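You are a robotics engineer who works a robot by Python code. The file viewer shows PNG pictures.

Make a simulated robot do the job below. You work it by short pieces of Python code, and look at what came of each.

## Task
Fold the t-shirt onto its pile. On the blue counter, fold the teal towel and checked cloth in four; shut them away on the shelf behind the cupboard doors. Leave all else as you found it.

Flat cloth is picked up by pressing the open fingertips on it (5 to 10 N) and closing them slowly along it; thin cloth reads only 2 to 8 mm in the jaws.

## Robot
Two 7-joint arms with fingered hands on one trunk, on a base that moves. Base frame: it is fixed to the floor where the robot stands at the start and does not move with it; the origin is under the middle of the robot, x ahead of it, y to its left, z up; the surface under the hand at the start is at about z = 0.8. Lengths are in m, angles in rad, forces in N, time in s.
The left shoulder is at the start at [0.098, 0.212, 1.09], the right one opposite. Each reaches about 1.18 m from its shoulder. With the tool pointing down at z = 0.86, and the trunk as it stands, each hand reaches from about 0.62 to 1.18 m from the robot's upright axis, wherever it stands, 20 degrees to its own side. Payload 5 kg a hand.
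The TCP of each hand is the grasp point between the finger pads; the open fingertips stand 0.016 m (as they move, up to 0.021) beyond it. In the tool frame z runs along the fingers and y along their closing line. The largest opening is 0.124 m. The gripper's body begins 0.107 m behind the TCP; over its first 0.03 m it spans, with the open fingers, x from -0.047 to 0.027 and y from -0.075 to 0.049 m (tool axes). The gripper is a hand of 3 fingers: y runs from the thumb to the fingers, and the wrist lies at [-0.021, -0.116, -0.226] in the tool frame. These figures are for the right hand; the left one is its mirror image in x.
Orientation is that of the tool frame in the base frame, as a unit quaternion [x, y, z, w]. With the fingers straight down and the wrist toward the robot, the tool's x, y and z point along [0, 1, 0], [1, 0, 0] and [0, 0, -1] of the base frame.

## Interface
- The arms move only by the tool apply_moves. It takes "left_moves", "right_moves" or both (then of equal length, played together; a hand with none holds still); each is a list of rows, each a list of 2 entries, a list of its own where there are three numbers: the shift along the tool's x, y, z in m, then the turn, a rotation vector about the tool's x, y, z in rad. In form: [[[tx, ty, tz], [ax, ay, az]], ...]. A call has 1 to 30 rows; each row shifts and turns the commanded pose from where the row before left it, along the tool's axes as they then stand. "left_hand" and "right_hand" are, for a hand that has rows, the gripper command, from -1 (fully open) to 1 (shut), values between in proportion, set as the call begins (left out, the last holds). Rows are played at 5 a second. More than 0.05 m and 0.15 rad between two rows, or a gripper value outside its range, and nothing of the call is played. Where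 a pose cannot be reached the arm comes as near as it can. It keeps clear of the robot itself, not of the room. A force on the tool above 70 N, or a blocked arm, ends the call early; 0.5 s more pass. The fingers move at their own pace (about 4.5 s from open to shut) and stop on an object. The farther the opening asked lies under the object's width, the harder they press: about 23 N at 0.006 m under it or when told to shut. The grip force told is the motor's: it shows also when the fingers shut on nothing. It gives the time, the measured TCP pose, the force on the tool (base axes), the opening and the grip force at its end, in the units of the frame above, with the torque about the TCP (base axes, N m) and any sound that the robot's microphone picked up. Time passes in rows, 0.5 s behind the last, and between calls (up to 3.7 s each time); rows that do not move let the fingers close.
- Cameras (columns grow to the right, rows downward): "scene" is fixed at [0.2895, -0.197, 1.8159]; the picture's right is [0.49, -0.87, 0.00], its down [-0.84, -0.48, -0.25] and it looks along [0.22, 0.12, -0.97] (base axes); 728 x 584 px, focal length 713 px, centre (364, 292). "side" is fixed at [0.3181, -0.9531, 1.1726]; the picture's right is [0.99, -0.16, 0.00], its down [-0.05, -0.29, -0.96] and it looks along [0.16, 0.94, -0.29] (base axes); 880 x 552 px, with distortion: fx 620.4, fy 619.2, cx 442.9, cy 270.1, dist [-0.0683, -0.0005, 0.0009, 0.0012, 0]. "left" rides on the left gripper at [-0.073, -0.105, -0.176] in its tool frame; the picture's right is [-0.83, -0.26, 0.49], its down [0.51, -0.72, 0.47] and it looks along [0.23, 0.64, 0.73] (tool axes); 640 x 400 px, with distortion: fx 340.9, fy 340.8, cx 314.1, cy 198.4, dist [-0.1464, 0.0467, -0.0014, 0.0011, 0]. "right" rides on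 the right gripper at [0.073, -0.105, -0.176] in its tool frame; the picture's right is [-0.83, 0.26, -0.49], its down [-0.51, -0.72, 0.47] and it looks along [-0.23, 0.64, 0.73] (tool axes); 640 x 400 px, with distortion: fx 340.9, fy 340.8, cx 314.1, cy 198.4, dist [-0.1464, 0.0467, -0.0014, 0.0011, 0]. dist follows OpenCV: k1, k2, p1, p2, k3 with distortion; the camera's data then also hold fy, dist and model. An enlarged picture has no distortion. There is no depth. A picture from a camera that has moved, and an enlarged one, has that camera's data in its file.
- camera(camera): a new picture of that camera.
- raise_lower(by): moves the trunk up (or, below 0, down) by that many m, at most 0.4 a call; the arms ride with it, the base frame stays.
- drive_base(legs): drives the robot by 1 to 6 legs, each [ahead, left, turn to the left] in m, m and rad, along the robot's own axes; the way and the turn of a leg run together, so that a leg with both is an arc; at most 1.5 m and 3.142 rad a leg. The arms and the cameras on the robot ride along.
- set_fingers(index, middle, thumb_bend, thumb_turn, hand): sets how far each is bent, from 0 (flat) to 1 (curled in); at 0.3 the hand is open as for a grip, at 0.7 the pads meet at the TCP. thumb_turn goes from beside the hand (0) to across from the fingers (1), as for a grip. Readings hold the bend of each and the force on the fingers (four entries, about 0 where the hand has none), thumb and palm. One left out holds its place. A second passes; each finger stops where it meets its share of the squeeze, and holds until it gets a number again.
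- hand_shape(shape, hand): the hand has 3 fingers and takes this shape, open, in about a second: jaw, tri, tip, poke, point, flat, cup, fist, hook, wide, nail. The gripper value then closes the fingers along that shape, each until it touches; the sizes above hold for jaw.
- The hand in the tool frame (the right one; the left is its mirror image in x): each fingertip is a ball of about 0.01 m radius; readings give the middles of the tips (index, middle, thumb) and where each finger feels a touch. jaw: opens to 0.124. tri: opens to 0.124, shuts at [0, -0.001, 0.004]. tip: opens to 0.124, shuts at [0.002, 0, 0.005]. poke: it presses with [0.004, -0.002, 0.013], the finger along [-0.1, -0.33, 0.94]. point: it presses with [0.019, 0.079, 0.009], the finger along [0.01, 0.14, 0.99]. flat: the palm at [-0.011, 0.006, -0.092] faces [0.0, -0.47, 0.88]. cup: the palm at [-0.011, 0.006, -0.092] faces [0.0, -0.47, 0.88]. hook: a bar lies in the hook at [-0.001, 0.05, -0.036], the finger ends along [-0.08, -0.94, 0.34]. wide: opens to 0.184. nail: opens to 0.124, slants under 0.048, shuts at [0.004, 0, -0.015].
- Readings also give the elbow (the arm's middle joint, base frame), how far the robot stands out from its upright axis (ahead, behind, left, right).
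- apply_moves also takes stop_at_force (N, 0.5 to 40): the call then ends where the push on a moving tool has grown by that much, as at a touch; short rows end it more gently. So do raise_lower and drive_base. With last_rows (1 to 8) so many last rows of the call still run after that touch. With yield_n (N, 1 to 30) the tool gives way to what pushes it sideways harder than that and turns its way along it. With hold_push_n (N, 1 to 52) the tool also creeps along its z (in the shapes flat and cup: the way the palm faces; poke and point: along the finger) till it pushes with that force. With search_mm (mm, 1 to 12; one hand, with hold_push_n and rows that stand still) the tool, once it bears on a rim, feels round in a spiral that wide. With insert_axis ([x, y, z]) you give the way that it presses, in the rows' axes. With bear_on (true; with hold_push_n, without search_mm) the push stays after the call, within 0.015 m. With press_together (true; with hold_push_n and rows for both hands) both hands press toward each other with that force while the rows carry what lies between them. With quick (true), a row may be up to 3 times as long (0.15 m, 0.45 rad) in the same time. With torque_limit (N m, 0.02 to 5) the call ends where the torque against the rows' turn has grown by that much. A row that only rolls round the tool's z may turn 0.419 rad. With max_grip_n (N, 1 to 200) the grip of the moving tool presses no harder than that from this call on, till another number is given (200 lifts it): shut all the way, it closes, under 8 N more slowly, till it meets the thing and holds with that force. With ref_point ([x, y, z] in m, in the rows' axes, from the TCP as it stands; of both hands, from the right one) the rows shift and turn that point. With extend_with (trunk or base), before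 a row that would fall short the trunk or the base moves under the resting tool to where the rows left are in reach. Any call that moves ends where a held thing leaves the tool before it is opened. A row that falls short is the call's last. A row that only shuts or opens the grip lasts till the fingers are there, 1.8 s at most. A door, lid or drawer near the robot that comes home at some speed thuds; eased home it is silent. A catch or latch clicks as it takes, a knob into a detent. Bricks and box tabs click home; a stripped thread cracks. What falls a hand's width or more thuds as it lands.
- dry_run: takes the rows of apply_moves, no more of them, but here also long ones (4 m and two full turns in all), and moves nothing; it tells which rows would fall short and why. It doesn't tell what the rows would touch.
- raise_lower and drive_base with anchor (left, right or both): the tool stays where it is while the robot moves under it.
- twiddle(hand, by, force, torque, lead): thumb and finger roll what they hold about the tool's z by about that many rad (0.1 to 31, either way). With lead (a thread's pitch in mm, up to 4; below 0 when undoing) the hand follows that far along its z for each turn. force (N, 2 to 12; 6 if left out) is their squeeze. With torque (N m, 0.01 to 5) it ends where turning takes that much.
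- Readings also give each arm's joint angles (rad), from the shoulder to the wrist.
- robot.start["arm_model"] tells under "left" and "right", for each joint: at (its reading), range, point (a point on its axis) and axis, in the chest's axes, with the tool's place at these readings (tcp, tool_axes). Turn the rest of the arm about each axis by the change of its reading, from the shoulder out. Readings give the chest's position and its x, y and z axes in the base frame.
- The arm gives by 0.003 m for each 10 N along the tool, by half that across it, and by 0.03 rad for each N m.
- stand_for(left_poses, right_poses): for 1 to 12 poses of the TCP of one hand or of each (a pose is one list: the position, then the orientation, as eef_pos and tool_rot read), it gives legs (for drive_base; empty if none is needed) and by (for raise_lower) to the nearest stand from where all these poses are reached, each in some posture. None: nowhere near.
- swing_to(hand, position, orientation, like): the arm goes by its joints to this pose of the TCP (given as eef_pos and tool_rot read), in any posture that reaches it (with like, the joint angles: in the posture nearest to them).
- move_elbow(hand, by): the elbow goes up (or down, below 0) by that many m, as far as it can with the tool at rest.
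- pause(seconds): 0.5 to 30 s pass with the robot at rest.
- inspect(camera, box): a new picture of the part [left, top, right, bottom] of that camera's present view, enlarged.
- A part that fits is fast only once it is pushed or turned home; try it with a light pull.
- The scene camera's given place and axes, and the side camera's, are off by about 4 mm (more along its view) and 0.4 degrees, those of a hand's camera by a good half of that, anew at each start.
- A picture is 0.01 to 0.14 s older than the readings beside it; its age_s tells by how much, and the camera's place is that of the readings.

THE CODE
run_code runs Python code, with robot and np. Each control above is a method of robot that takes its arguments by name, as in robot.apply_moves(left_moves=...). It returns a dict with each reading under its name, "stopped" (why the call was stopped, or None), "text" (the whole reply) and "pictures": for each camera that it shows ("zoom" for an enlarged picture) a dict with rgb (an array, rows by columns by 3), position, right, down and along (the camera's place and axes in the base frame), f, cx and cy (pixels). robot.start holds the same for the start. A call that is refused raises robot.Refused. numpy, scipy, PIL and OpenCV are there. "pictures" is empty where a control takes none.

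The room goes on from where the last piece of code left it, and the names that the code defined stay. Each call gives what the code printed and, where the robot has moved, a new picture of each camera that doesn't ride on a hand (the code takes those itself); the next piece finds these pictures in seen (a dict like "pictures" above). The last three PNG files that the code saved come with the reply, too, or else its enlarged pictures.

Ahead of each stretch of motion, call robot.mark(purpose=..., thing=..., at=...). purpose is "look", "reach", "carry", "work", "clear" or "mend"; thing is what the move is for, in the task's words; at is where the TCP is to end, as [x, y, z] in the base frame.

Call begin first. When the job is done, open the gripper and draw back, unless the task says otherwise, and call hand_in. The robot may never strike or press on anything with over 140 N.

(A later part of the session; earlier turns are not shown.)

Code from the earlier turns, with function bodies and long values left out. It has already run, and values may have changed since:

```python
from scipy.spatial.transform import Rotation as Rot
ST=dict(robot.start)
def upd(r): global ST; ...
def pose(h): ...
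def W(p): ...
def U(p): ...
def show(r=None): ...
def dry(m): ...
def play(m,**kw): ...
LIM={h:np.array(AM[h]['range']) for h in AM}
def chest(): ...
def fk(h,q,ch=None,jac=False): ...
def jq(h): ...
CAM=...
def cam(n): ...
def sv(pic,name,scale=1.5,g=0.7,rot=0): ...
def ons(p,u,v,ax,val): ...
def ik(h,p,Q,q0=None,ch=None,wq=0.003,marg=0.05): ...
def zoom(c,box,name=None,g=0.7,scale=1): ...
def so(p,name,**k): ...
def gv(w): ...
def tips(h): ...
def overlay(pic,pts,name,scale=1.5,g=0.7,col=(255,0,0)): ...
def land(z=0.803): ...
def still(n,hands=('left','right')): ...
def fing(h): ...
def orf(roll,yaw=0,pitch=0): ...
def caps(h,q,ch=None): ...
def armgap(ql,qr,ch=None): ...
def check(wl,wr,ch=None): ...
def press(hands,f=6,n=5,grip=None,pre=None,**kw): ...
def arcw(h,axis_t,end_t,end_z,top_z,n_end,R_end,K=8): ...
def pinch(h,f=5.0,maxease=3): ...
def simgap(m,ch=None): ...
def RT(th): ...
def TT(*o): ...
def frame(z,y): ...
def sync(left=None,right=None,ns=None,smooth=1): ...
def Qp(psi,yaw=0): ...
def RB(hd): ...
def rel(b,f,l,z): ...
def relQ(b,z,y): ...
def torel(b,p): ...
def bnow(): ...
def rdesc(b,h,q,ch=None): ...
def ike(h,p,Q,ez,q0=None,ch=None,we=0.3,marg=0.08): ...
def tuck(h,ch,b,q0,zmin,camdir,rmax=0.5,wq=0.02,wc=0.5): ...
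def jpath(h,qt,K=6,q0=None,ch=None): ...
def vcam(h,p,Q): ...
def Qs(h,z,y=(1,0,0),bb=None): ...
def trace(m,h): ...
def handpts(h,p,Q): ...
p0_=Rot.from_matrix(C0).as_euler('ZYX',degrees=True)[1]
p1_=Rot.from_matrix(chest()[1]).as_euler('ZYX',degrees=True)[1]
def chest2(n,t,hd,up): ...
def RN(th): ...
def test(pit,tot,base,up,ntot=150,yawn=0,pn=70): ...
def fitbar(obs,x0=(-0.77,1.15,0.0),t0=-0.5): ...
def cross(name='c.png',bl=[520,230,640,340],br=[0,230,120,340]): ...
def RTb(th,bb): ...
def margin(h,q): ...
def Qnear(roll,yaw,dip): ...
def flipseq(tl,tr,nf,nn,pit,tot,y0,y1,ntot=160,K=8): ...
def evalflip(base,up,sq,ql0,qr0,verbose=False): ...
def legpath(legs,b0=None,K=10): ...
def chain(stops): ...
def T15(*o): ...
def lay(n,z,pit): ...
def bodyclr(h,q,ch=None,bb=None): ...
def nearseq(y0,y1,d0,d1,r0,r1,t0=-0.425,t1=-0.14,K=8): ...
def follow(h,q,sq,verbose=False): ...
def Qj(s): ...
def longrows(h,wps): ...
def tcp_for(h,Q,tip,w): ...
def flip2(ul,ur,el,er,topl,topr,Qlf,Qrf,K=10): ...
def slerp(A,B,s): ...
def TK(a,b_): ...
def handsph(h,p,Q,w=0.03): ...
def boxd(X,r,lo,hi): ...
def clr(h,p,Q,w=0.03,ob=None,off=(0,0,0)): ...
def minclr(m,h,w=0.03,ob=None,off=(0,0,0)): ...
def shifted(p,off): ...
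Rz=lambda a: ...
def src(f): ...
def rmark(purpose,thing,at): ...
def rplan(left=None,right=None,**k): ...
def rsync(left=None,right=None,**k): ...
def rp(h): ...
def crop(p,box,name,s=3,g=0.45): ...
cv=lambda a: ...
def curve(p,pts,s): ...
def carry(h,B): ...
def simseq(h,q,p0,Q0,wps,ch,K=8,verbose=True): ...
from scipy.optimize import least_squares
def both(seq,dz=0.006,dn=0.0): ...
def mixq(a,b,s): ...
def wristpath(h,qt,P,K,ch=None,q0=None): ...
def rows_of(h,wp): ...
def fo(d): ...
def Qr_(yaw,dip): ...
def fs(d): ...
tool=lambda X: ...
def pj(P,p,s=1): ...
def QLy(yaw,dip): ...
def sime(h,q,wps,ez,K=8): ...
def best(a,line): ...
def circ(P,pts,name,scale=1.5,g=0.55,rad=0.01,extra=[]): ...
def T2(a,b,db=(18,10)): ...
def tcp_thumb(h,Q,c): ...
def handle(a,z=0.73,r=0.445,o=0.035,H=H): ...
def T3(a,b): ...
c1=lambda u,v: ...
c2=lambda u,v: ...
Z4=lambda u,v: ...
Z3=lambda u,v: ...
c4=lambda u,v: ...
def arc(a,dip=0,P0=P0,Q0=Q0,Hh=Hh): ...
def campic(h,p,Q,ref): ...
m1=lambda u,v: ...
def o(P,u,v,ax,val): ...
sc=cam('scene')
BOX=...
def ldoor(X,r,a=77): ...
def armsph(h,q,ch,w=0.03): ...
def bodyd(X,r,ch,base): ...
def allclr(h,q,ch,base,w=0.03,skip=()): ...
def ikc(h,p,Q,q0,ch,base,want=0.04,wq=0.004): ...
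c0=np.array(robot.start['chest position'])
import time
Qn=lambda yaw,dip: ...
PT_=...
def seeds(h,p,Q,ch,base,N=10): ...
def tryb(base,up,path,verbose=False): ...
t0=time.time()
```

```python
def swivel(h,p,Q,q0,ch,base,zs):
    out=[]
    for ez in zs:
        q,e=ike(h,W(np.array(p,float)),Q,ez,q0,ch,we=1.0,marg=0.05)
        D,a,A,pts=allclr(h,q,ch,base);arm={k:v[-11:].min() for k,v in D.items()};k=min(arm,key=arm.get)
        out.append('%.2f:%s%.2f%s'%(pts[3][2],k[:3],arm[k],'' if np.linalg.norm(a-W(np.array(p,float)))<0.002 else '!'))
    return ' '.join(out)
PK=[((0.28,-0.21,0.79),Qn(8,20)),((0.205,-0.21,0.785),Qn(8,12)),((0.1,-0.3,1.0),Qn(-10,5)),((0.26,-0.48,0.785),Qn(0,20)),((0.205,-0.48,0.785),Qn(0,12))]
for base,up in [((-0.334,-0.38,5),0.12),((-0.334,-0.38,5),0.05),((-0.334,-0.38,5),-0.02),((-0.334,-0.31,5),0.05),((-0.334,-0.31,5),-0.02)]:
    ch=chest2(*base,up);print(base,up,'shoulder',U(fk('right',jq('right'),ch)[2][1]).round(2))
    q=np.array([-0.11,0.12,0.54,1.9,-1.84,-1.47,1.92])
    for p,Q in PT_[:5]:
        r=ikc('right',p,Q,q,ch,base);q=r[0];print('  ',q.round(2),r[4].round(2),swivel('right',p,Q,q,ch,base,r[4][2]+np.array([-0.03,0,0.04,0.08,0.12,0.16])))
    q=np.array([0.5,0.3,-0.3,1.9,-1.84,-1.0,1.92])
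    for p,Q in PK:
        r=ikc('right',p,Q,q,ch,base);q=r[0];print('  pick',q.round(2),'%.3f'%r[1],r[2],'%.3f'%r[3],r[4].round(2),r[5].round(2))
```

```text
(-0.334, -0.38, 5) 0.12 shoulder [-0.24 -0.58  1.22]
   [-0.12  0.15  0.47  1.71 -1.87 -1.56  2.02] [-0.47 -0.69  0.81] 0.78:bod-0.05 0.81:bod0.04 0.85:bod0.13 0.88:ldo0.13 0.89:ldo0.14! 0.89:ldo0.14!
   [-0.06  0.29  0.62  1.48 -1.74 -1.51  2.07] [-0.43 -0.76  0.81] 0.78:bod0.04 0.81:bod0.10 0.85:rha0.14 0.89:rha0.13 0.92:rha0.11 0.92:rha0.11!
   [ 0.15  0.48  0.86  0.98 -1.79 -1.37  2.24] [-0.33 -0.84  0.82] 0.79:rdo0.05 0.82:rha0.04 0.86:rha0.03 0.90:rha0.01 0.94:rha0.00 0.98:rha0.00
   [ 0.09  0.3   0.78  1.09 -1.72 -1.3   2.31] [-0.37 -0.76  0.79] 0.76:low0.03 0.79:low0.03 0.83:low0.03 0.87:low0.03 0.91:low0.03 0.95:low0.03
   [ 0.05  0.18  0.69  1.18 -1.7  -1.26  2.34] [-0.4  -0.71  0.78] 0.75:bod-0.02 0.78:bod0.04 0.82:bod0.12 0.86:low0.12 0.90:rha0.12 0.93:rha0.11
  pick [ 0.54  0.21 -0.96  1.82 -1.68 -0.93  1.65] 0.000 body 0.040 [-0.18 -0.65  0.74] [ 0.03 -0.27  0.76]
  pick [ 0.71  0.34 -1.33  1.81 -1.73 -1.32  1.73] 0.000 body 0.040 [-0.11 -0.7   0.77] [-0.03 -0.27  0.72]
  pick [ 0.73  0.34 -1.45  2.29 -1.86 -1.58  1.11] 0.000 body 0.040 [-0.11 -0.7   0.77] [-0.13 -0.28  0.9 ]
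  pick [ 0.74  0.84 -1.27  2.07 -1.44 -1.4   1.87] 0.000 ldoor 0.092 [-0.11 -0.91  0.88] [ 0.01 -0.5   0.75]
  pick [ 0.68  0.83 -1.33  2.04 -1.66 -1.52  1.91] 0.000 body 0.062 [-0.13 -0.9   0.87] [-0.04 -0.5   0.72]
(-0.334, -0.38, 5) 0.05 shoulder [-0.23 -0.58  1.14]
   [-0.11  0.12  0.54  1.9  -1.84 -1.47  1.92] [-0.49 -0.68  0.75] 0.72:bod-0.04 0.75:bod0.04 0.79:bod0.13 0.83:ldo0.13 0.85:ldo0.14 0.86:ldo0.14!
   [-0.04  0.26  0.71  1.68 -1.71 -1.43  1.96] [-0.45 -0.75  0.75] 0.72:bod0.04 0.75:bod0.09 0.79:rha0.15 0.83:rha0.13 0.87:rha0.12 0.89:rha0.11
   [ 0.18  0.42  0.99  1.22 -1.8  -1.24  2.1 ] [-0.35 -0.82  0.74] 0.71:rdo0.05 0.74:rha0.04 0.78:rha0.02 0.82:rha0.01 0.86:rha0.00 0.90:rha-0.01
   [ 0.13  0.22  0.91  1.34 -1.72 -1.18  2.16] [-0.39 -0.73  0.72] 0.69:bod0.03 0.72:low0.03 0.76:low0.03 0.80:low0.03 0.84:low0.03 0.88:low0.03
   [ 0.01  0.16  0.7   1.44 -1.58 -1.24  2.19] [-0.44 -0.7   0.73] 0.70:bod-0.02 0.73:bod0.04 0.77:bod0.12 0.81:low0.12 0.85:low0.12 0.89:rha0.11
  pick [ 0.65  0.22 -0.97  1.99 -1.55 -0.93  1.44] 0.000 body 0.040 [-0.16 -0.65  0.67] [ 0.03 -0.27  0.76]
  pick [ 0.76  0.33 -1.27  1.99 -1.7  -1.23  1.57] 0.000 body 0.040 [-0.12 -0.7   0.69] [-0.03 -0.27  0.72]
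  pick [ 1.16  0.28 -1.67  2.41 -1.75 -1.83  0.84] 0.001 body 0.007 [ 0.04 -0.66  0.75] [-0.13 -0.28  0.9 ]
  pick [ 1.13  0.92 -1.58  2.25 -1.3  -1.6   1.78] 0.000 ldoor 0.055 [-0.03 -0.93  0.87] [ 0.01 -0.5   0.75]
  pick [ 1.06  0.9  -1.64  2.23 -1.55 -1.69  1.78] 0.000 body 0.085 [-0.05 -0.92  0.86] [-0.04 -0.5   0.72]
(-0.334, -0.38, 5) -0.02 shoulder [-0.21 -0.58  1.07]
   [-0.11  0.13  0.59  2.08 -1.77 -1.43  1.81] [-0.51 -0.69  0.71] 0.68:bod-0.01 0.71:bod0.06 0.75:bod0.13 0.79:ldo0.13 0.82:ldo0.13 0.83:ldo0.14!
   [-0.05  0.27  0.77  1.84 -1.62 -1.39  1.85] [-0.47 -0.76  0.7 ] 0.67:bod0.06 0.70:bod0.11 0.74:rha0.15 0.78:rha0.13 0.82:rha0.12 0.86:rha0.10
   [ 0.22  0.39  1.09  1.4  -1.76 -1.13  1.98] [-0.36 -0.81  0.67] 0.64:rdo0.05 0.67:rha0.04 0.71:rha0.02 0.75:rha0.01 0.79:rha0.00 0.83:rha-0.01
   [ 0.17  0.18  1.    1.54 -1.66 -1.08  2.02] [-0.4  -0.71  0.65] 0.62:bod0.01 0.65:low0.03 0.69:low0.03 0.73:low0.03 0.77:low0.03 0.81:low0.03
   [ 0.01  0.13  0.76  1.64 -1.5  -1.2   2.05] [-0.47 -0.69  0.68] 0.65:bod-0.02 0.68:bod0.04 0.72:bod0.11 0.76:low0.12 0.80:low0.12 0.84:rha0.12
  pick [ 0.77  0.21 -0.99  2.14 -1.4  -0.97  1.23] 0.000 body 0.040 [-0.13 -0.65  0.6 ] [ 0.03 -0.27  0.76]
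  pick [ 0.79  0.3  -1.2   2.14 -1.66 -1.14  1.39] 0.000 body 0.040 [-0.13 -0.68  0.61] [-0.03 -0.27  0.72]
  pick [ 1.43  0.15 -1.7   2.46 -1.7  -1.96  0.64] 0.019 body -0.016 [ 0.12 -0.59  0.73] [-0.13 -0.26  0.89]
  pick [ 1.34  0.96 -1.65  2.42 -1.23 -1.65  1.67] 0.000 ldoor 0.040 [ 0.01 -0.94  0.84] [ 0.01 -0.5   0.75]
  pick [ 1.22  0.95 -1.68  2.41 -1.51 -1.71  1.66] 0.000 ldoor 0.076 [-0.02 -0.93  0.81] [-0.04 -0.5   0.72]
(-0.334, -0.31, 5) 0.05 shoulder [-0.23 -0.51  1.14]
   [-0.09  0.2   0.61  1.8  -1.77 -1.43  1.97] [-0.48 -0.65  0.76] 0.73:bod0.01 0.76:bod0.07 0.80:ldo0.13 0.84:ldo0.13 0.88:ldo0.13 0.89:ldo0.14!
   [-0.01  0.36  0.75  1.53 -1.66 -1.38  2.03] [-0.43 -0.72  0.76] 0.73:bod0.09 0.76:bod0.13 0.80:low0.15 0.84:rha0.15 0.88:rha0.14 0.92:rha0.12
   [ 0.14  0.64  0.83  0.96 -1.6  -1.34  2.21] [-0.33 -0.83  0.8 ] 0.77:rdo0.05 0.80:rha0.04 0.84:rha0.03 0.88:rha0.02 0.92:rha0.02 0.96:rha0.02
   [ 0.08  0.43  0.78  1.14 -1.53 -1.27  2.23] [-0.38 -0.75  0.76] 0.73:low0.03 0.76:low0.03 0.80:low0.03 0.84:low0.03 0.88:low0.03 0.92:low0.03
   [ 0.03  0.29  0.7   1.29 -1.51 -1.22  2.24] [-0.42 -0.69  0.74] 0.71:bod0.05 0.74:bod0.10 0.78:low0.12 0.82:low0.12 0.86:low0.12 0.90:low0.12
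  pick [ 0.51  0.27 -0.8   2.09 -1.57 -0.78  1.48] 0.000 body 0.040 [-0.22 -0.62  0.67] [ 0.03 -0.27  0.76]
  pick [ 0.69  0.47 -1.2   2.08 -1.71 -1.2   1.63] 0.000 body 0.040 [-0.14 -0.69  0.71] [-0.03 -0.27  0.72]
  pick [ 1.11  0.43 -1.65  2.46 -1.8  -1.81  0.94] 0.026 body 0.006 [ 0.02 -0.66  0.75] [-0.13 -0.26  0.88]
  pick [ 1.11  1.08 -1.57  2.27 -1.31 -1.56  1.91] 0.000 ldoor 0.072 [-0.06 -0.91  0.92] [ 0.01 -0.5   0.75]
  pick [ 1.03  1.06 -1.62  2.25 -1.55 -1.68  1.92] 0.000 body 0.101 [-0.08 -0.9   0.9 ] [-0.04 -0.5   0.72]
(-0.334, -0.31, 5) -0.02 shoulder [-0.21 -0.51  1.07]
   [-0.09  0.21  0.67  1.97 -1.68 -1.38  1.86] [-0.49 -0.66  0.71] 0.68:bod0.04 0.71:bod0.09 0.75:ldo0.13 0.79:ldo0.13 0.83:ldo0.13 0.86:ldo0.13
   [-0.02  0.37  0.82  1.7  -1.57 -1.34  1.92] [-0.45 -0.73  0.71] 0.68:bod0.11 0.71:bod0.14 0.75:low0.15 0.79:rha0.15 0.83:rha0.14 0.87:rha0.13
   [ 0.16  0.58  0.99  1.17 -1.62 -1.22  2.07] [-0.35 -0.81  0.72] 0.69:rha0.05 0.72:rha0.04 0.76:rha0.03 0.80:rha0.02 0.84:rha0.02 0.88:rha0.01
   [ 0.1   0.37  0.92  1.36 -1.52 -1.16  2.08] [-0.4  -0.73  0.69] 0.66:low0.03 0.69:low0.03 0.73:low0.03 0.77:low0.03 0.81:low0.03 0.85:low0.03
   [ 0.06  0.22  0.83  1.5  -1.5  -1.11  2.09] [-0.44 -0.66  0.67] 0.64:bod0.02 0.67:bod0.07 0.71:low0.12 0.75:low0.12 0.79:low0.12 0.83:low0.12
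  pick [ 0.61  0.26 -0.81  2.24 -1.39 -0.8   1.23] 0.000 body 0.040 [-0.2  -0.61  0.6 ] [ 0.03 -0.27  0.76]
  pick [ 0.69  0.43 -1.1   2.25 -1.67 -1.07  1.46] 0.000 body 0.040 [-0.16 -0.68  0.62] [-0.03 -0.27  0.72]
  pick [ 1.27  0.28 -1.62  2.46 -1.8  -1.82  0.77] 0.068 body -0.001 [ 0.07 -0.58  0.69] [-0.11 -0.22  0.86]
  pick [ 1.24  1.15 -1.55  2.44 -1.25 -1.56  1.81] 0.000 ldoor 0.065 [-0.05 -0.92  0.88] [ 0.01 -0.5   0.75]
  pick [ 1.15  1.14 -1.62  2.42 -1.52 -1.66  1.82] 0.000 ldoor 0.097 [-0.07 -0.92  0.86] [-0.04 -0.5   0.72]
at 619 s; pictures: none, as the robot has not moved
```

```python
PT2=[((-0.08,-1.08,0.745),Qn(-95,0)),((-0.12,-1.22,0.745),Qn(-104,0)),((-0.185,-1.39,0.745),Qn(-115,0)),((-0.20,-1.31,0.62),Qn(-108,14)),((-0.185,-1.22,0.545),Qn(-100,20)),((-0.185,-1.28,0.54),Qn(-100,30)),((-0.17,-1.15,0.55),Qn(-100,30))]
PK=[((0.28,-0.21,0.79),Qn(12,20)),((0.205,-0.21,0.785),Qn(12,12)),((0.25,-0.3,1.1),Qn(0,5)),((0.27,-0.65,1.12),Qn(-20,0)),((0.1,-1.0,1.1),Qn(-65,0)),((0.26,-0.48,0.785),Qn(0,20)),((0.205,-0.48,0.785),Qn(0,12))]
for base,up in [(bnow(),None),(bnow(),0.15),((-0.334,-0.43,5),0.15)]:
    ch=chest() if up is None else chest2(*base,up);print(np.round(base,2),up,'shoulder',U(fk('right',jq('right'),ch)[2][1]).round(2))
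    q=np.array([-0.11,0.12,0.54,1.9,-1.84,-1.47,1.92])
    for p,Q in PT2:
        r=ikc('right',p,Q,q,ch,base);q=r[0];print('  ',q.round(2),r[4].round(2),swivel('right',p,Q,q,ch,base,r[4][2]+np.array([-0.03,0,0.03,0.06,0.09,0.12])))
    q=np.array([0.5,0.3,-0.3,1.9,-1.84,-1.0,1.92])
    for p,Q in PK:
        r=ikc('right',p,Q,q,ch,base);q=r[0];print('  pick',q.round(2),'%.3f'%r[1],r[2],'%.3f'%r[3],r[4].round(2),r[5].round(2))
```

```text
[-0.33 -0.53  4.9 ] None shoulder [-0.28 -0.74  1.35]
   [-0.16  0.18  0.06  1.39 -1.88 -1.96  2.02] [-0.43 -0.84  0.9 ] 0.88:bod-0.14 0.90:bod0.02 0.90:bod0.03 0.90:bod0.03! 0.90:bod0.03! 0.91:bod0.04!
   [-0.12  0.19  0.35  1.26 -1.84 -1.81  2.11] [-0.41 -0.85  0.9 ] 0.87:bod-0.09 0.90:bod0.04 0.92:bod0.09 0.92:bod0.10 0.92:bod0.10! 0.92:bod0.10!
   [ 0.07  0.26  0.78  0.92 -1.96 -1.6   2.27] [-0.32 -0.89  0.89] 0.88:low0.06 0.89:rha0.04 0.92:rha0.01 0.95:rha-0.00 0.96:rha-0.01 0.96:rha-0.01!
   [ 0.01  0.18  0.6   0.9  -1.76 -1.55  2.41] [-0.36 -0.85  0.89] 0.87:bod-0.01 0.89:low0.04 0.92:low0.04 0.95:low0.04 0.95:low0.04 0.95:rha0.04!
   [-0.03  0.21  0.23  0.83 -1.52 -1.66  2.53] [-0.37 -0.85  0.89] 0.87:bod-0.05 0.89:bod0.04 0.92:rha0.11 0.92:rha0.11 0.93:rha0.10! 0.93:rha0.10!
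   [-0.09  0.26  0.28  0.95 -1.38 -1.45  2.45] [-0.39 -0.88  0.9 ] 0.87:bod-0.03 0.90:bod0.07 0.93:low0.07 0.96:rha0.05 0.99:rha0.05 0.99:rha0.05!
   [-0.16  0.21  0.06  1.16 -1.3  -1.7   2.36] [-0.43 -0.86  0.9 ] 0.88:bod-0.13 0.90:bod0.04 0.93:bod0.11 0.93:bod0.11 0.93:bod0.11! 0.94:bod0.12!
  pick [ 0.5  -0.08 -1.07  1.16 -1.89 -1.03  2.04] 0.000 body 0.040 [-0.15 -0.66  0.89] [ 0.04 -0.28  0.76]
  pick [ 0.51 -0.05 -1.28  1.13 -1.92 -1.29  2.08] 0.000 body 0.040 [-0.15 -0.67  0.89] [-0.03 -0.28  0.72]
  pick [ 0.54  0.06 -1.08  1.84 -1.75 -1.13  1.44] 0.000 body 0.074 [-0.13 -0.72  0.89] [ 0.02 -0.32  1.  ]
  pick [ 0.35  0.53 -0.75  2.16 -1.71 -1.25  1.49] 0.000 ldoor 0.146 [-0.2  -0.95  0.92] [ 0.05 -0.59  1.  ]
  pick [-0.2   0.63 -0.13  2.27 -1.74 -1.62  1.43] 0.000 items 0.142 [-0.4  -1.03  0.98] [-0.01 -0.8   0.98]
  pick [ 0.28  0.29 -0.91  1.57 -1.83 -1.09  1.99] 0.000 body 0.040 [-0.24 -0.85  0.88] [ 0.01 -0.5   0.75]
  pick [ 0.48  0.4  -1.32  1.53 -1.74 -1.49  2.01] 0.000 body 0.040 [-0.16 -0.89  0.9 ] [-0.04 -0.5   0.72]
[-0.33 -0.53  4.9 ] 0.15 shoulder [-0.25 -0.74  1.25]
   [-0.16  0.17  0.12  1.73 -1.93 -1.86  1.86] [-0.47 -0.84  0.83] 0.81:bod-0.15 0.83:bod0.04 0.85:bod0.06 0.85:bod0.06! 0.85:bod0.06! 0.85:bod0.06!
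   [-0.11  0.17  0.41  1.61 -1.83 -1.72  1.94] [-0.45 -0.85  0.83] 0.80:bod-0.06 0.83:bod0.04 0.86:rha0.11 0.87:rha0.10 0.87:rha0.10! 0.87:rha0.10!
   [ 0.11  0.18  0.87  1.32 -1.94 -1.44  2.08] [-0.37 -0.86  0.8 ] 0.77:bod-0.00 0.80:rha0.04 0.83:rha0.01 0.86:rha-0.01 0.89:rha-0.02 0.90:rha-0.03
   [-0.06  0.18  0.54  1.33 -1.6  -1.56  2.18] [-0.43 -0.85  0.82] 0.79:bod-0.04 0.82:low0.04 0.85:low0.04 0.88:low0.04 0.89:rha0.03 0.90:rha0.03!
   [-0.11  0.18  0.29  1.31 -1.51 -1.64  2.3 ] [-0.45 -0.85  0.83] 0.80:bod-0.07 0.83:bod0.04 0.86:rha0.11 0.87:rha0.10 0.87:rha0.10! 0.88:rha0.10!
   [-0.15  0.24  0.36  1.37 -1.32 -1.46  2.24] [-0.46 -0.88  0.84] 0.81:bod-0.01 0.84:low0.07 0.87:low0.07 0.90:rha0.05 0.93:rha0.03 0.94:rha0.02
   [-0.19  0.16  0.19  1.54 -1.37 -1.66  2.17] [-0.49 -0.84  0.84] 0.81:bod-0.11 0.84:bod0.04 0.87:bod0.10 0.88:bod0.11 0.88:bod0.11! 0.88:bod0.11!
  pick [ 0.68  0.01 -1.15  1.49 -1.68 -1.04  1.74] 0.000 body 0.040 [-0.12 -0.7   0.79] [ 0.04 -0.28  0.76]
  pick [ 0.68  0.04 -1.32  1.47 -1.81 -1.24  1.82] 0.000 body 0.040 [-0.12 -0.71  0.79] [-0.03 -0.28  0.72]
  pick [ 0.79  0.04 -1.12  2.03 -1.59 -1.15  1.17] 0.000 body 0.090 [-0.07 -0.71  0.8 ] [ 0.02 -0.32  1.  ]
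  pick [ 0.59  0.56 -0.76  2.37 -1.56 -1.25  1.24] 0.000 ldoor 0.107 [-0.14 -0.96  0.84] [ 0.05 -0.59  1.  ]
  pick [-0.06  0.76 -0.07  2.46 -1.65 -1.68  1.27] 0.013 top 0.074 [-0.35 -1.08  0.92] [-0.   -0.81  0.97]
  pick [ 0.44  0.38 -0.95  1.87 -1.68 -1.09  1.74] 0.000 body 0.040 [-0.21 -0.88  0.79] [ 0.01 -0.5   0.75]
  pick [ 0.63  0.49 -1.31  1.84 -1.71 -1.45  1.8 ] 0.000 body 0.040 [-0.14 -0.92  0.82] [-0.04 -0.5   0.72]
[-0.33 -0.43  5.  ] 0.15 shoulder [-0.25 -0.64  1.25]
   [-0.13  0.17  0.33  1.65 -1.89 -1.69  1.98] [-0.46 -0.75  0.83] 0.80:bod-0.08 0.83:bod0.04 0.86:ldo0.11 0.87:ldo0.11 0.88:ldo0.12! 0.88:ldo0.12!
   [-0.08  0.28  0.5   1.46 -1.74 -1.65  2.03] [-0.43 -0.8   0.83] 0.80:bod0.02 0.83:bod0.09 0.86:rha0.14 0.89:rha0.12 0.90:rha0.11 0.90:rha0.11!
   [ 0.07  0.45  0.71  1.04 -1.68 -1.54  2.16] [-0.35 -0.87  0.84] 0.81:rha0.06 0.84:rha0.04 0.87:rha0.02 0.90:rha0.01 0.93:rha0.00 0.95:rha-0.00
   [ 0.02  0.29  0.65  1.12 -1.6  -1.43  2.26] [-0.39 -0.8   0.82] 0.79:bod0.03 0.82:low0.04 0.85:low0.04 0.88:low0.04 0.91:low0.04 0.94:low0.04
   [-0.01  0.19  0.53  1.15 -1.63 -1.4   2.36] [-0.41 -0.76  0.81] 0.78:bod-0.04 0.81:bod0.04 0.84:bod0.11 0.87:low0.12 0.90:rha0.11 0.91:rha0.11
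   [-0.04  0.24  0.6   1.19 -1.45 -1.21  2.27] [-0.42 -0.78  0.82] 0.79:bod0.01 0.82:bod0.07 0.85:low0.07 0.88:low0.07 0.91:low0.07 0.94:rha0.06
   [-0.14  0.16  0.39  1.44 -1.39 -1.45  2.18] [-0.46 -0.75  0.83] 0.80:bod-0.06 0.83:bod0.04 0.86:bod0.12 0.89:bod0.17 0.92:rha0.15 0.93:rha0.15!
  pick [ 0.55  0.16 -1.01  1.68 -1.72 -0.91  1.76] 0.000 body 0.040 [-0.17 -0.67  0.78] [ 0.04 -0.28  0.76]
  pick [ 0.62  0.24 -1.27  1.67 -1.81 -1.2   1.84] 0.000 body 0.040 [-0.14 -0.71  0.79] [-0.03 -0.28  0.72]
  pick [ 0.76  0.25 -1.07  2.21 -1.51 -1.16  1.18] 0.000 ldoor 0.119 [-0.07 -0.71  0.81] [ 0.02 -0.32  1.  ]
  pick [ 0.52  0.84 -0.65  2.43 -1.45 -1.33  1.42] 0.000 ldoor 0.137 [-0.16 -0.97  0.92] [ 0.05 -0.59  1.  ]
  pick [-0.25  0.66  0.31  2.42 -1.49 -1.44  1.46] 0.000 ldoor 0.156 [-0.43 -0.95  0.94] [-0.01 -0.8   0.98]
  pick [ 0.23  0.43 -0.66  1.96 -1.79 -0.88  1.88] 0.000 body 0.040 [-0.3  -0.82  0.81] [ 0.01 -0.5   0.75]
  pick [ 0.36  0.6  -0.99  1.93 -1.84 -1.26  1.95] 0.000 body 0.039 [-0.23 -0.88  0.84] [-0.04 -0.5   0.72]
at 619 s; pictures: none, as the robot has not moved
```

```python
B1=(-0.31,-0.37,4.9);up1=0.13
ch1=chest2(*B1,up1)
q=np.array([-0.11,0.12,0.54,1.9,-1.84,-1.47,1.92])
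for p,Q in PT2:
    r=ikc('right',p,Q,q,ch1,B1);q=r[0];print('  ',q.round(2),r[4].round(2),swivel('right',p,Q,q,ch1,B1,r[4][2]+np.array([-0.03,0,0.03,0.06,0.09,0.12,0.15])))
q=np.array([0.5,0.3,-0.3,1.9,-1.84,-1.0,1.92])
for p,Q in PK:
    r=ikc('right',p,Q,q,ch1,B1,want=0.08);q=r[0];print('  pick',q.round(2),'%.3f'%r[1],r[2],'%.3f'%r[3],r[4].round(2),r[5].round(2))
# pre-grasp before the step and the lowering
ch=chest();b0=bnow();dB=np.array([B1[0]-b0[0],B1[1]-b0[1],-0.12])
Ppre=np.array([0.15,-0.212,0.802]);Qpre=Qn(8,20);P0=Ppre-dB;print(P0)
qt,e=ike('right',W(P0),Qpre,0.95,np.array([0.6,0.4,-1.1,1.8,-1.7,-1.2,1.8]),ch);print(qt.round(2),e,U(fk('right',qt)[2]).round(2))
q0=jq('right')
for s in np.linspace(0,1,11):
    q=q0+(qt-q0)*s;D,a,A,pts=allclr('right',q,ch,b0,0.08);k=min(D,key=lambda k:D[k].min())
    print(round(s,1),U(a).round(3),k,D[k].min().round(3),'gap',armgap(jq('left'),q)[0])
```

```text
[-0.13  0.15  0.48  1.66 -1.88 -1.55  2.05] [-0.45 -0.68  0.82] 0.79:bod-0.05 0.82:bod0.04 0.85:bod0.11 0.88:ldo0.11 0.89:ldo0.11 0.89:ldo0.12! 0.90:ldo0.12!
   [-0.05  0.29  0.64  1.43 -1.75 -1.52  2.09] [-0.4  -0.75  0.82] 0.79:bod0.04 0.82:bod0.09 0.85:bod0.14 0.88:rha0.15 0.91:rha0.13 0.92:rha0.12 0.93:rha0.12!
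   [ 0.1   0.53  0.75  0.93 -1.65 -1.48  2.23] [-0.32 -0.85  0.84] 0.81:low0.06 0.84:rha0.05 0.87:rha0.04 0.90:rha0.03 0.93:rha0.02 0.96:rha0.02 0.99:top0.02
   [ 0.03  0.36  0.69  1.06 -1.56 -1.36  2.3 ] [-0.36 -0.78  0.82] 0.79:low0.04 0.82:low0.04 0.85:low0.04 0.88:low0.04 0.91:low0.04 0.94:low0.04 0.97:low0.04
   [-0.02  0.25  0.59  1.13 -1.59 -1.33  2.39] [-0.39 -0.73  0.8 ] 0.77:bod0.01 0.80:bod0.07 0.83:low0.12 0.86:low0.12 0.89:low0.12 0.92:rha0.12 0.95:rha0.12
   [-0.03  0.31  0.66  1.14 -1.42 -1.13  2.3 ] [-0.39 -0.76  0.82] 0.79:bod0.05 0.82:low0.07 0.85:low0.07 0.88:low0.07 0.91:low0.07 0.94:low0.07 0.97:low0.07
   [-0.12  0.15  0.55  1.43 -1.42 -1.29  2.18] [-0.44 -0.68  0.82] 0.79:bod-0.04 0.82:bod0.04 0.85:bod0.11 0.88:bod0.16 0.91:rha0.19 0.94:rha0.17 0.96:rha0.15
  pick [ 0.72  0.38 -1.23  1.86 -1.53 -1.13  1.7 ] 0.000 body 0.079 [-0.08 -0.71  0.79] [ 0.04 -0.28  0.76]
  pick [ 0.93  0.41 -1.65  1.84 -1.58 -1.53  1.76] 0.001 ldoor 0.051 [-0.   -0.71  0.82] [-0.03 -0.28  0.72]
  pick [ 0.82  0.4  -1.11  2.38 -1.46 -1.24  1.14] 0.000 ldoor 0.080 [-0.03 -0.71  0.81] [ 0.02 -0.32  1.  ]
  pick [ 0.56  1.11 -0.7   2.46 -1.4  -1.51  1.59] 0.022 ldoor 0.134 [-0.13 -0.99  1.  ] [ 0.07 -0.59  0.99]
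  pick [-0.38  0.66  0.54  2.42 -1.38 -1.38  1.57] 0.000 ldoor 0.156 [-0.45 -0.9   0.96] [-0.01 -0.8   0.98]
  pick [ 0.22  0.62 -0.68  2.08 -1.71 -0.98  1.9 ] 0.000 body 0.079 [-0.27 -0.84  0.83] [ 0.01 -0.5   0.75]
  pick [ 0.67  0.85 -1.39  2.04 -1.68 -1.57  1.93] 0.001 body 0.044 [-0.12 -0.9   0.89] [-0.04 -0.5   0.72]
[ 0.1256 -0.3724  0.922 ]
[ 0.8   0.37 -1.73  1.95 -1.39 -1.67  1.61] 6.485089363292073e-06 [[-0.29 -0.66  1.35]
 [-0.28 -0.74  1.35]
 [-0.21 -0.79  1.23]
 [-0.04 -0.86  0.95]
 [-0.05 -0.72  0.91]
 [-0.12 -0.43  0.89]
 [-0.07 -0.42  0.91]]
0.0 [ 0.178 -0.772  0.875] ldoor 0.049 gap 0.313
0.1 [ 0.198 -0.689  0.825] counter 0.005 gap 0.313
0.2 [ 0.214 -0.608  0.791] counter -0.011 gap 0.313
0.3 [ 0.224 -0.533  0.774] counter -0.011 gap 0.313
0.4 [ 0.229 -0.465  0.773] counter -0.011 gap 0.313
0.5 [ 0.228 -0.409  0.786] counter -0.007 gap 0.313
0.6 [ 0.221 -0.368  0.81 ] counter -0.0 gap 0.313
0.7 [ 0.207 -0.344  0.841] counter 0.013 gap 0.313
0.8 [ 0.188 -0.338  0.874] counter 0.039 gap 0.313
0.9 [ 0.161 -0.348  0.902] counter 0.076 gap 0.313
1.0 [ 0.126 -0.372  0.922] body 0.094 gap 0.303
at 619 s; pictures: none, as the robot has not moved
```

```python
qt,e=ike('right',W(P0),Qpre,0.915,np.array([0.6,0.4,-1.1,1.8,-1.7,-1.2,1.8]),ch);print(qt.round(2),e)
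K=20
wp=wristpath('right',qt,[(0.185,-0.68,0.915),(0.18,-0.57,0.935),(0.16,-0.46,0.935),P0],K,ch)
for pp,Q,q,pts in wp[1::2]:
    D,a,A,_=allclr('right',q,ch,b0,0.08);k=min(D,key=lambda k:D[k].min())
    print(U(pp).round(3),q.round(2),k,D[k].min().round(3),U(pts[3]).round(2))
# rows, ending exactly on the wanted pose
wps=[(pp,Q) for pp,Q,_,_ in wp[:-1]]+[(W(P0),Qpre)]
m={'right_moves':rows_of('right',wps)}
print(len(m['right_moves']),max(np.linalg.norm(t) for t,a in m['right_moves']),max(np.linalg.norm(a) for t,a in m['right_moves']))
g=simgap(m);print(g[0],g[2]['right'].round(2));dry(m)
```

```text
[ 0.59  0.38 -1.51  1.95 -1.51 -1.47  1.58] 4.4719800425494575e-06
[ 0.181 -0.735  0.891] [ 1.28  1.17 -1.45  1.84 -1.05  1.01  2.09] ldoor 0.063 [-0.05 -1.15  1.23]
[ 0.184 -0.698  0.907] [ 1.26  1.23 -1.46  1.99 -1.1   0.73  2.04] items 0.077 [-0.08 -1.16  1.25]
[ 0.184 -0.658  0.919] [ 1.21  1.26 -1.46  2.1  -1.16  0.46  1.98] items 0.073 [-0.09 -1.17  1.24]
[ 0.182 -0.614  0.927] [ 1.14  1.24 -1.47  2.17 -1.21  0.18  1.92] items 0.061 [-0.09 -1.17  1.23]
[ 0.18  -0.57   0.935] [ 1.05  1.19 -1.48  2.22 -1.26 -0.09  1.87] items 0.046 [-0.09 -1.16  1.2 ]
[ 0.172 -0.526  0.935] [ 0.94  1.09 -1.49  2.23 -1.31 -0.37  1.81] items 0.042 [-0.08 -1.13  1.15]
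[ 0.164 -0.482  0.935] [ 0.84  0.95 -1.49  2.21 -1.36 -0.64  1.75] items 0.077 [-0.08 -1.09  1.09]
[ 0.153 -0.442  0.932] [ 0.73  0.79 -1.5   2.16 -1.41 -0.92  1.69] counter 0.101 [-0.08 -1.04  1.02]
[ 0.139 -0.407  0.927] [ 0.65  0.59 -1.51  2.08 -1.46 -1.19  1.64] counter 0.108 [-0.1  -0.96  0.96]
[ 0.126 -0.372  0.922] [ 0.59  0.38 -1.51  1.95 -1.51 -1.47  1.58] body 0.069 [-0.12 -0.87  0.91]
20 0.02238302928543673 0.1436617455504207
(np.float64(0.303), 'fing', 'cam') [ 0.49  0.37 -1.41  1.95 -1.57 -1.37  1.58]
every row is in reach
right fingertips at the last pose, as now bent (base frame): [[0.065, -0.383, 0.945], [0.063, -0.406, 0.945], [0.043, -0.39, 0.894]]
at 619 s; pictures: scene, side
```

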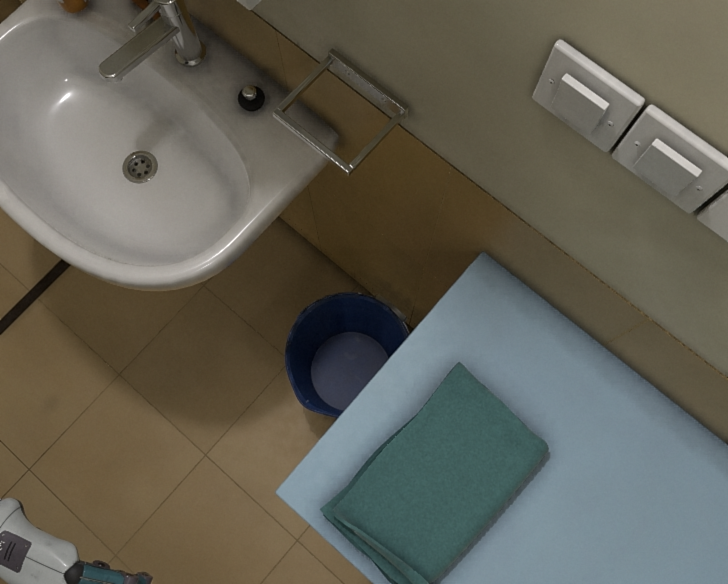

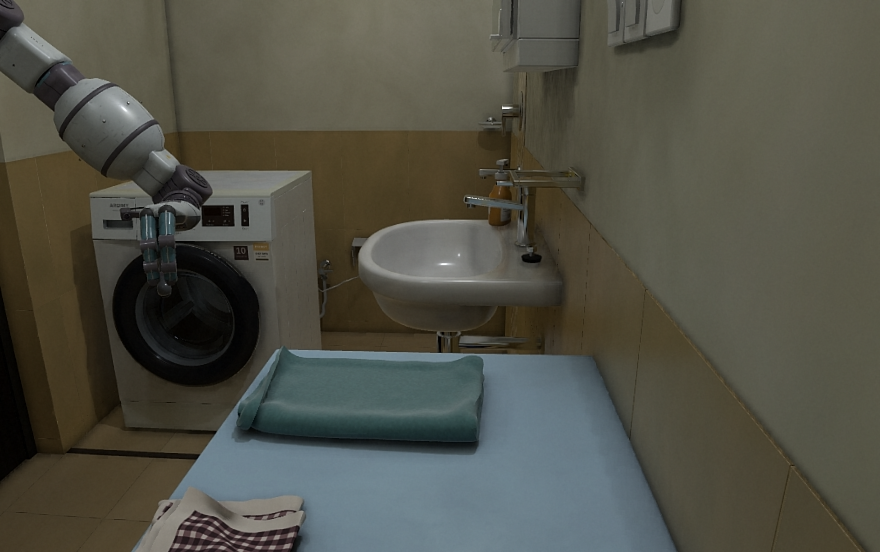

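```python
rmark('reach','teal towel',P0)
r=play(m,right_hand=gv(0.08));show(r)
print(jq('right').round(2),U(np.array(ST['right_elbow'])).round(3),rp('right').round(3))
print(src(show))
```

```text
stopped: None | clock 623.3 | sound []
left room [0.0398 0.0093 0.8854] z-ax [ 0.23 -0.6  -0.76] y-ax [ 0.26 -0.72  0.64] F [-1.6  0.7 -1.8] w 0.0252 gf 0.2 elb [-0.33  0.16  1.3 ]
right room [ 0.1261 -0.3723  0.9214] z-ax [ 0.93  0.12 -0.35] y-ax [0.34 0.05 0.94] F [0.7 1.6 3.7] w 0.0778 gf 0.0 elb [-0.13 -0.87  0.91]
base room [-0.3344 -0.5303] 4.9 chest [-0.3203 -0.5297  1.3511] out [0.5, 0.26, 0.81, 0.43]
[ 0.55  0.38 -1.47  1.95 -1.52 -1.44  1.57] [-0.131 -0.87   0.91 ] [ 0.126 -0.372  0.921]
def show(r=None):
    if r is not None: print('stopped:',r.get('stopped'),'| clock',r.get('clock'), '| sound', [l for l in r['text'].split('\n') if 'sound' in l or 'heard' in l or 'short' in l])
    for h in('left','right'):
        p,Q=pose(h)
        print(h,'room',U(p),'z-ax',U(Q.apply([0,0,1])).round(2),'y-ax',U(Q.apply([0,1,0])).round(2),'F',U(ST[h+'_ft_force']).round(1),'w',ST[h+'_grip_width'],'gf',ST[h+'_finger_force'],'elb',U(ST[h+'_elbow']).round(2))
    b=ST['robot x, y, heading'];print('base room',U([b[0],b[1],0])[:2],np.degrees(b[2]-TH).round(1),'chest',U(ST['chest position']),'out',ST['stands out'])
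at 623 s; pictures: scene, side
```

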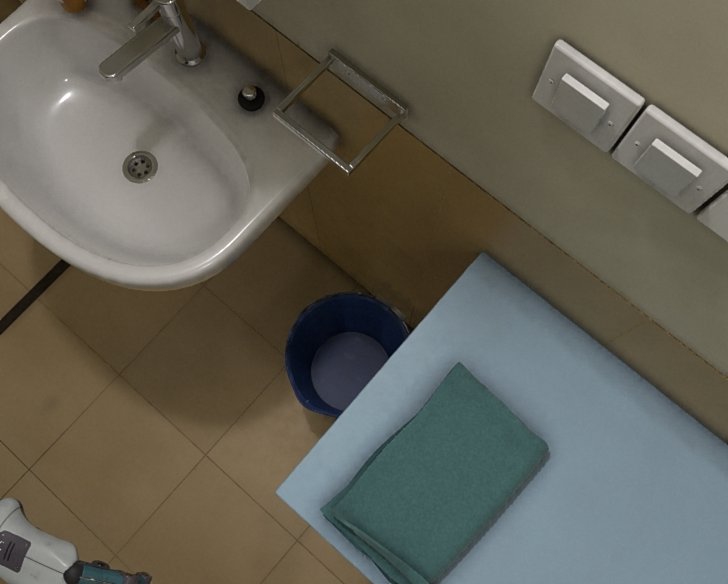

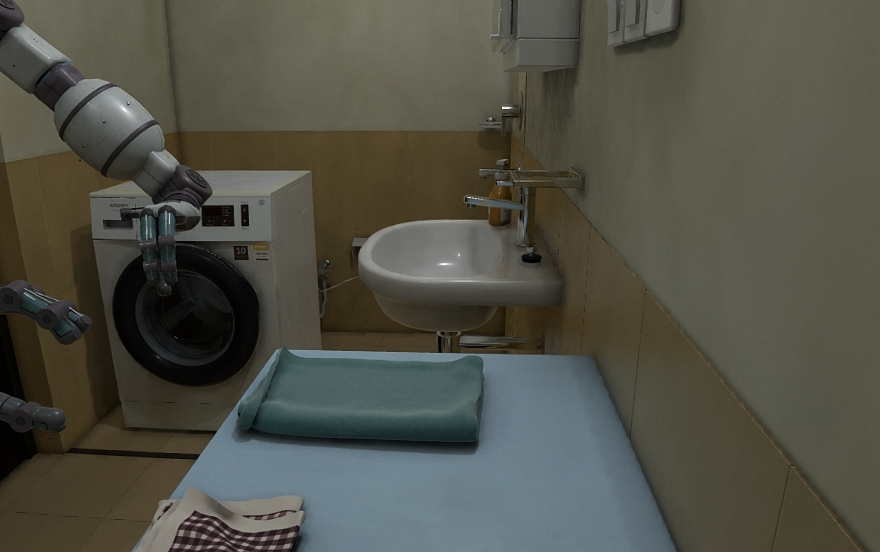

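```python
rmark('reach','teal towel',Ppre)
legs=chain([B1]);legs[0][2]=0.0;print(legs)
r=upd(robot.drive_base(legs=legs));show(r)
assert not r['stopped'] and rp('right')[0]<0.175
r=upd(robot.raise_lower(by=-0.12));show(r);print(jq('right').round(2))
pr=cam('right');pl=cam('left');sv(pr,'r.png',1.5);sv(pl,'l.png',1.5)
```

```text
[[0.038019283784972865, 0.15764218210422823, 0.0]]
stopped: None | clock 625.4 | sound []
left room [0.0633 0.1661 0.8866] z-ax [ 0.22 -0.6  -0.77] y-ax [ 0.26 -0.72  0.64] F [-1.1  0.4 -1.6] w 0.0252 gf 0.1 elb [-0.3   0.32  1.3 ]
right room [ 0.1499 -0.2149  0.9217] z-ax [ 0.93  0.13 -0.35] y-ax [0.34 0.05 0.94] F [1.  1.6 3.7] w 0.0778 gf 0.0 elb [-0.11 -0.71  0.91]
base room [-0.3068 -0.3723] 5.1 chest [-0.2968 -0.3739  1.3509] out [0.5, 0.26, 0.8, 0.43]
stopped: None | clock 627.5 | sound []
left room [0.064  0.1681 0.7668] z-ax [ 0.22 -0.6  -0.77] y-ax [ 0.26 -0.72  0.64] F [-1.2  0.3 -2.2] w 0.0252 gf 0.0 elb [-0.27  0.32  1.21]
right room [ 0.15   -0.2135  0.8019] z-ax [ 0.93  0.12 -0.35] y-ax [0.34 0.05 0.94] F [0.6 1.5 3.7] w 0.0778 gf 0.0 elb [-0.25 -0.68  0.75]
base room [-0.3066 -0.3719] 5.1 chest [-0.2497 -0.3679  1.2235] out [0.5, 0.27, 0.81, 0.4]
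[ 0.37  0.28 -1.1   2.02 -1.83 -1.05  1.57]
at 627 s; pictures: scene, side, r.png, l.png
```

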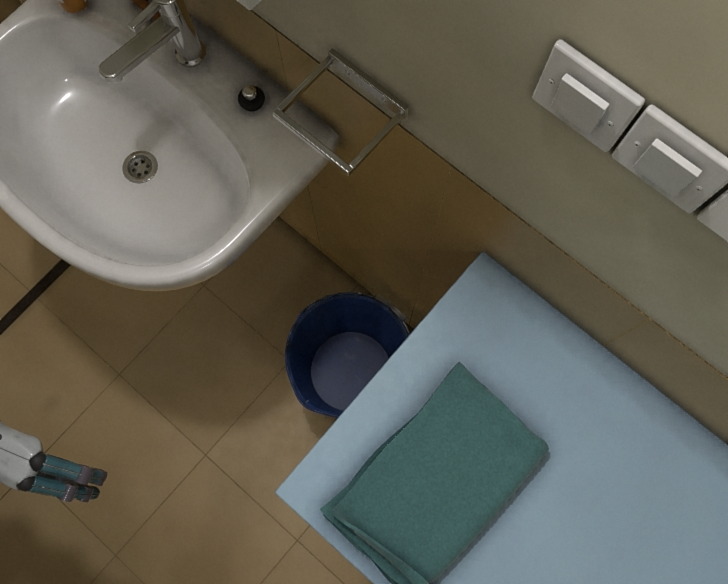

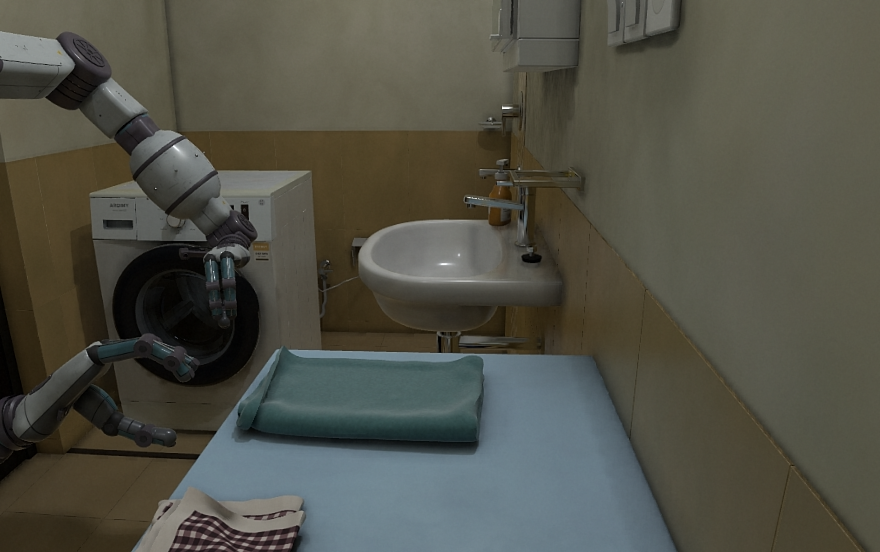

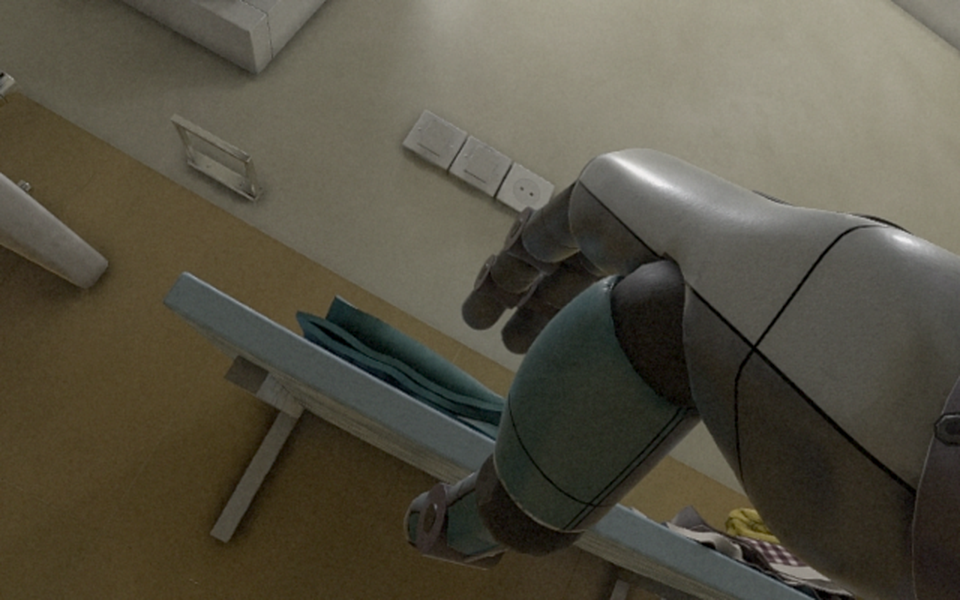

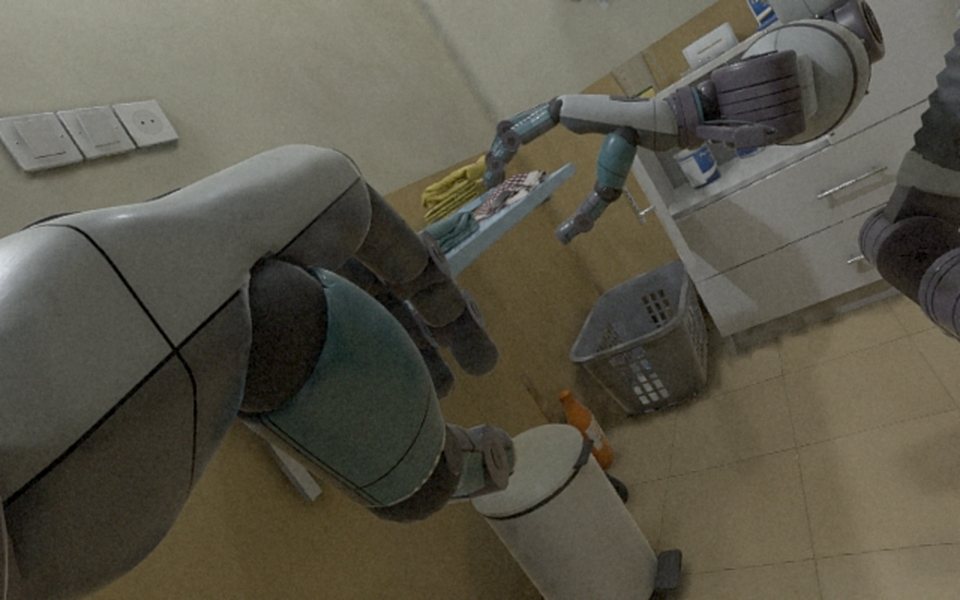

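```python
print(src(tips)); print(src(TT))
T=U(np.array(tips('right')));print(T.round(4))
zs=zoom('side',[120,300,340,470]);zc=zoom('scene',[40,430,200,560]);zr=zoom('right',[90,150,370,400])
edge=[(0.228,t,z) for t in(-0.058,-0.1,-0.15,-0.2,-0.25) for z in(0.8,0.78)]
circ(zs,T,'a.png',1,extra=edge);circ(zc,T,'b.png',1,extra=edge);circ(zr,T,'c.png',1.5,extra=edge)
```

```text
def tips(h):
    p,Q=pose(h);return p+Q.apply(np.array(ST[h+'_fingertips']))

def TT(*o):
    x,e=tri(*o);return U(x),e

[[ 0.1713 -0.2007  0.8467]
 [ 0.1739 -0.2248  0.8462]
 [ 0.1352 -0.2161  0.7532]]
at 627 s; pictures: a.png, b.png, c.png
```

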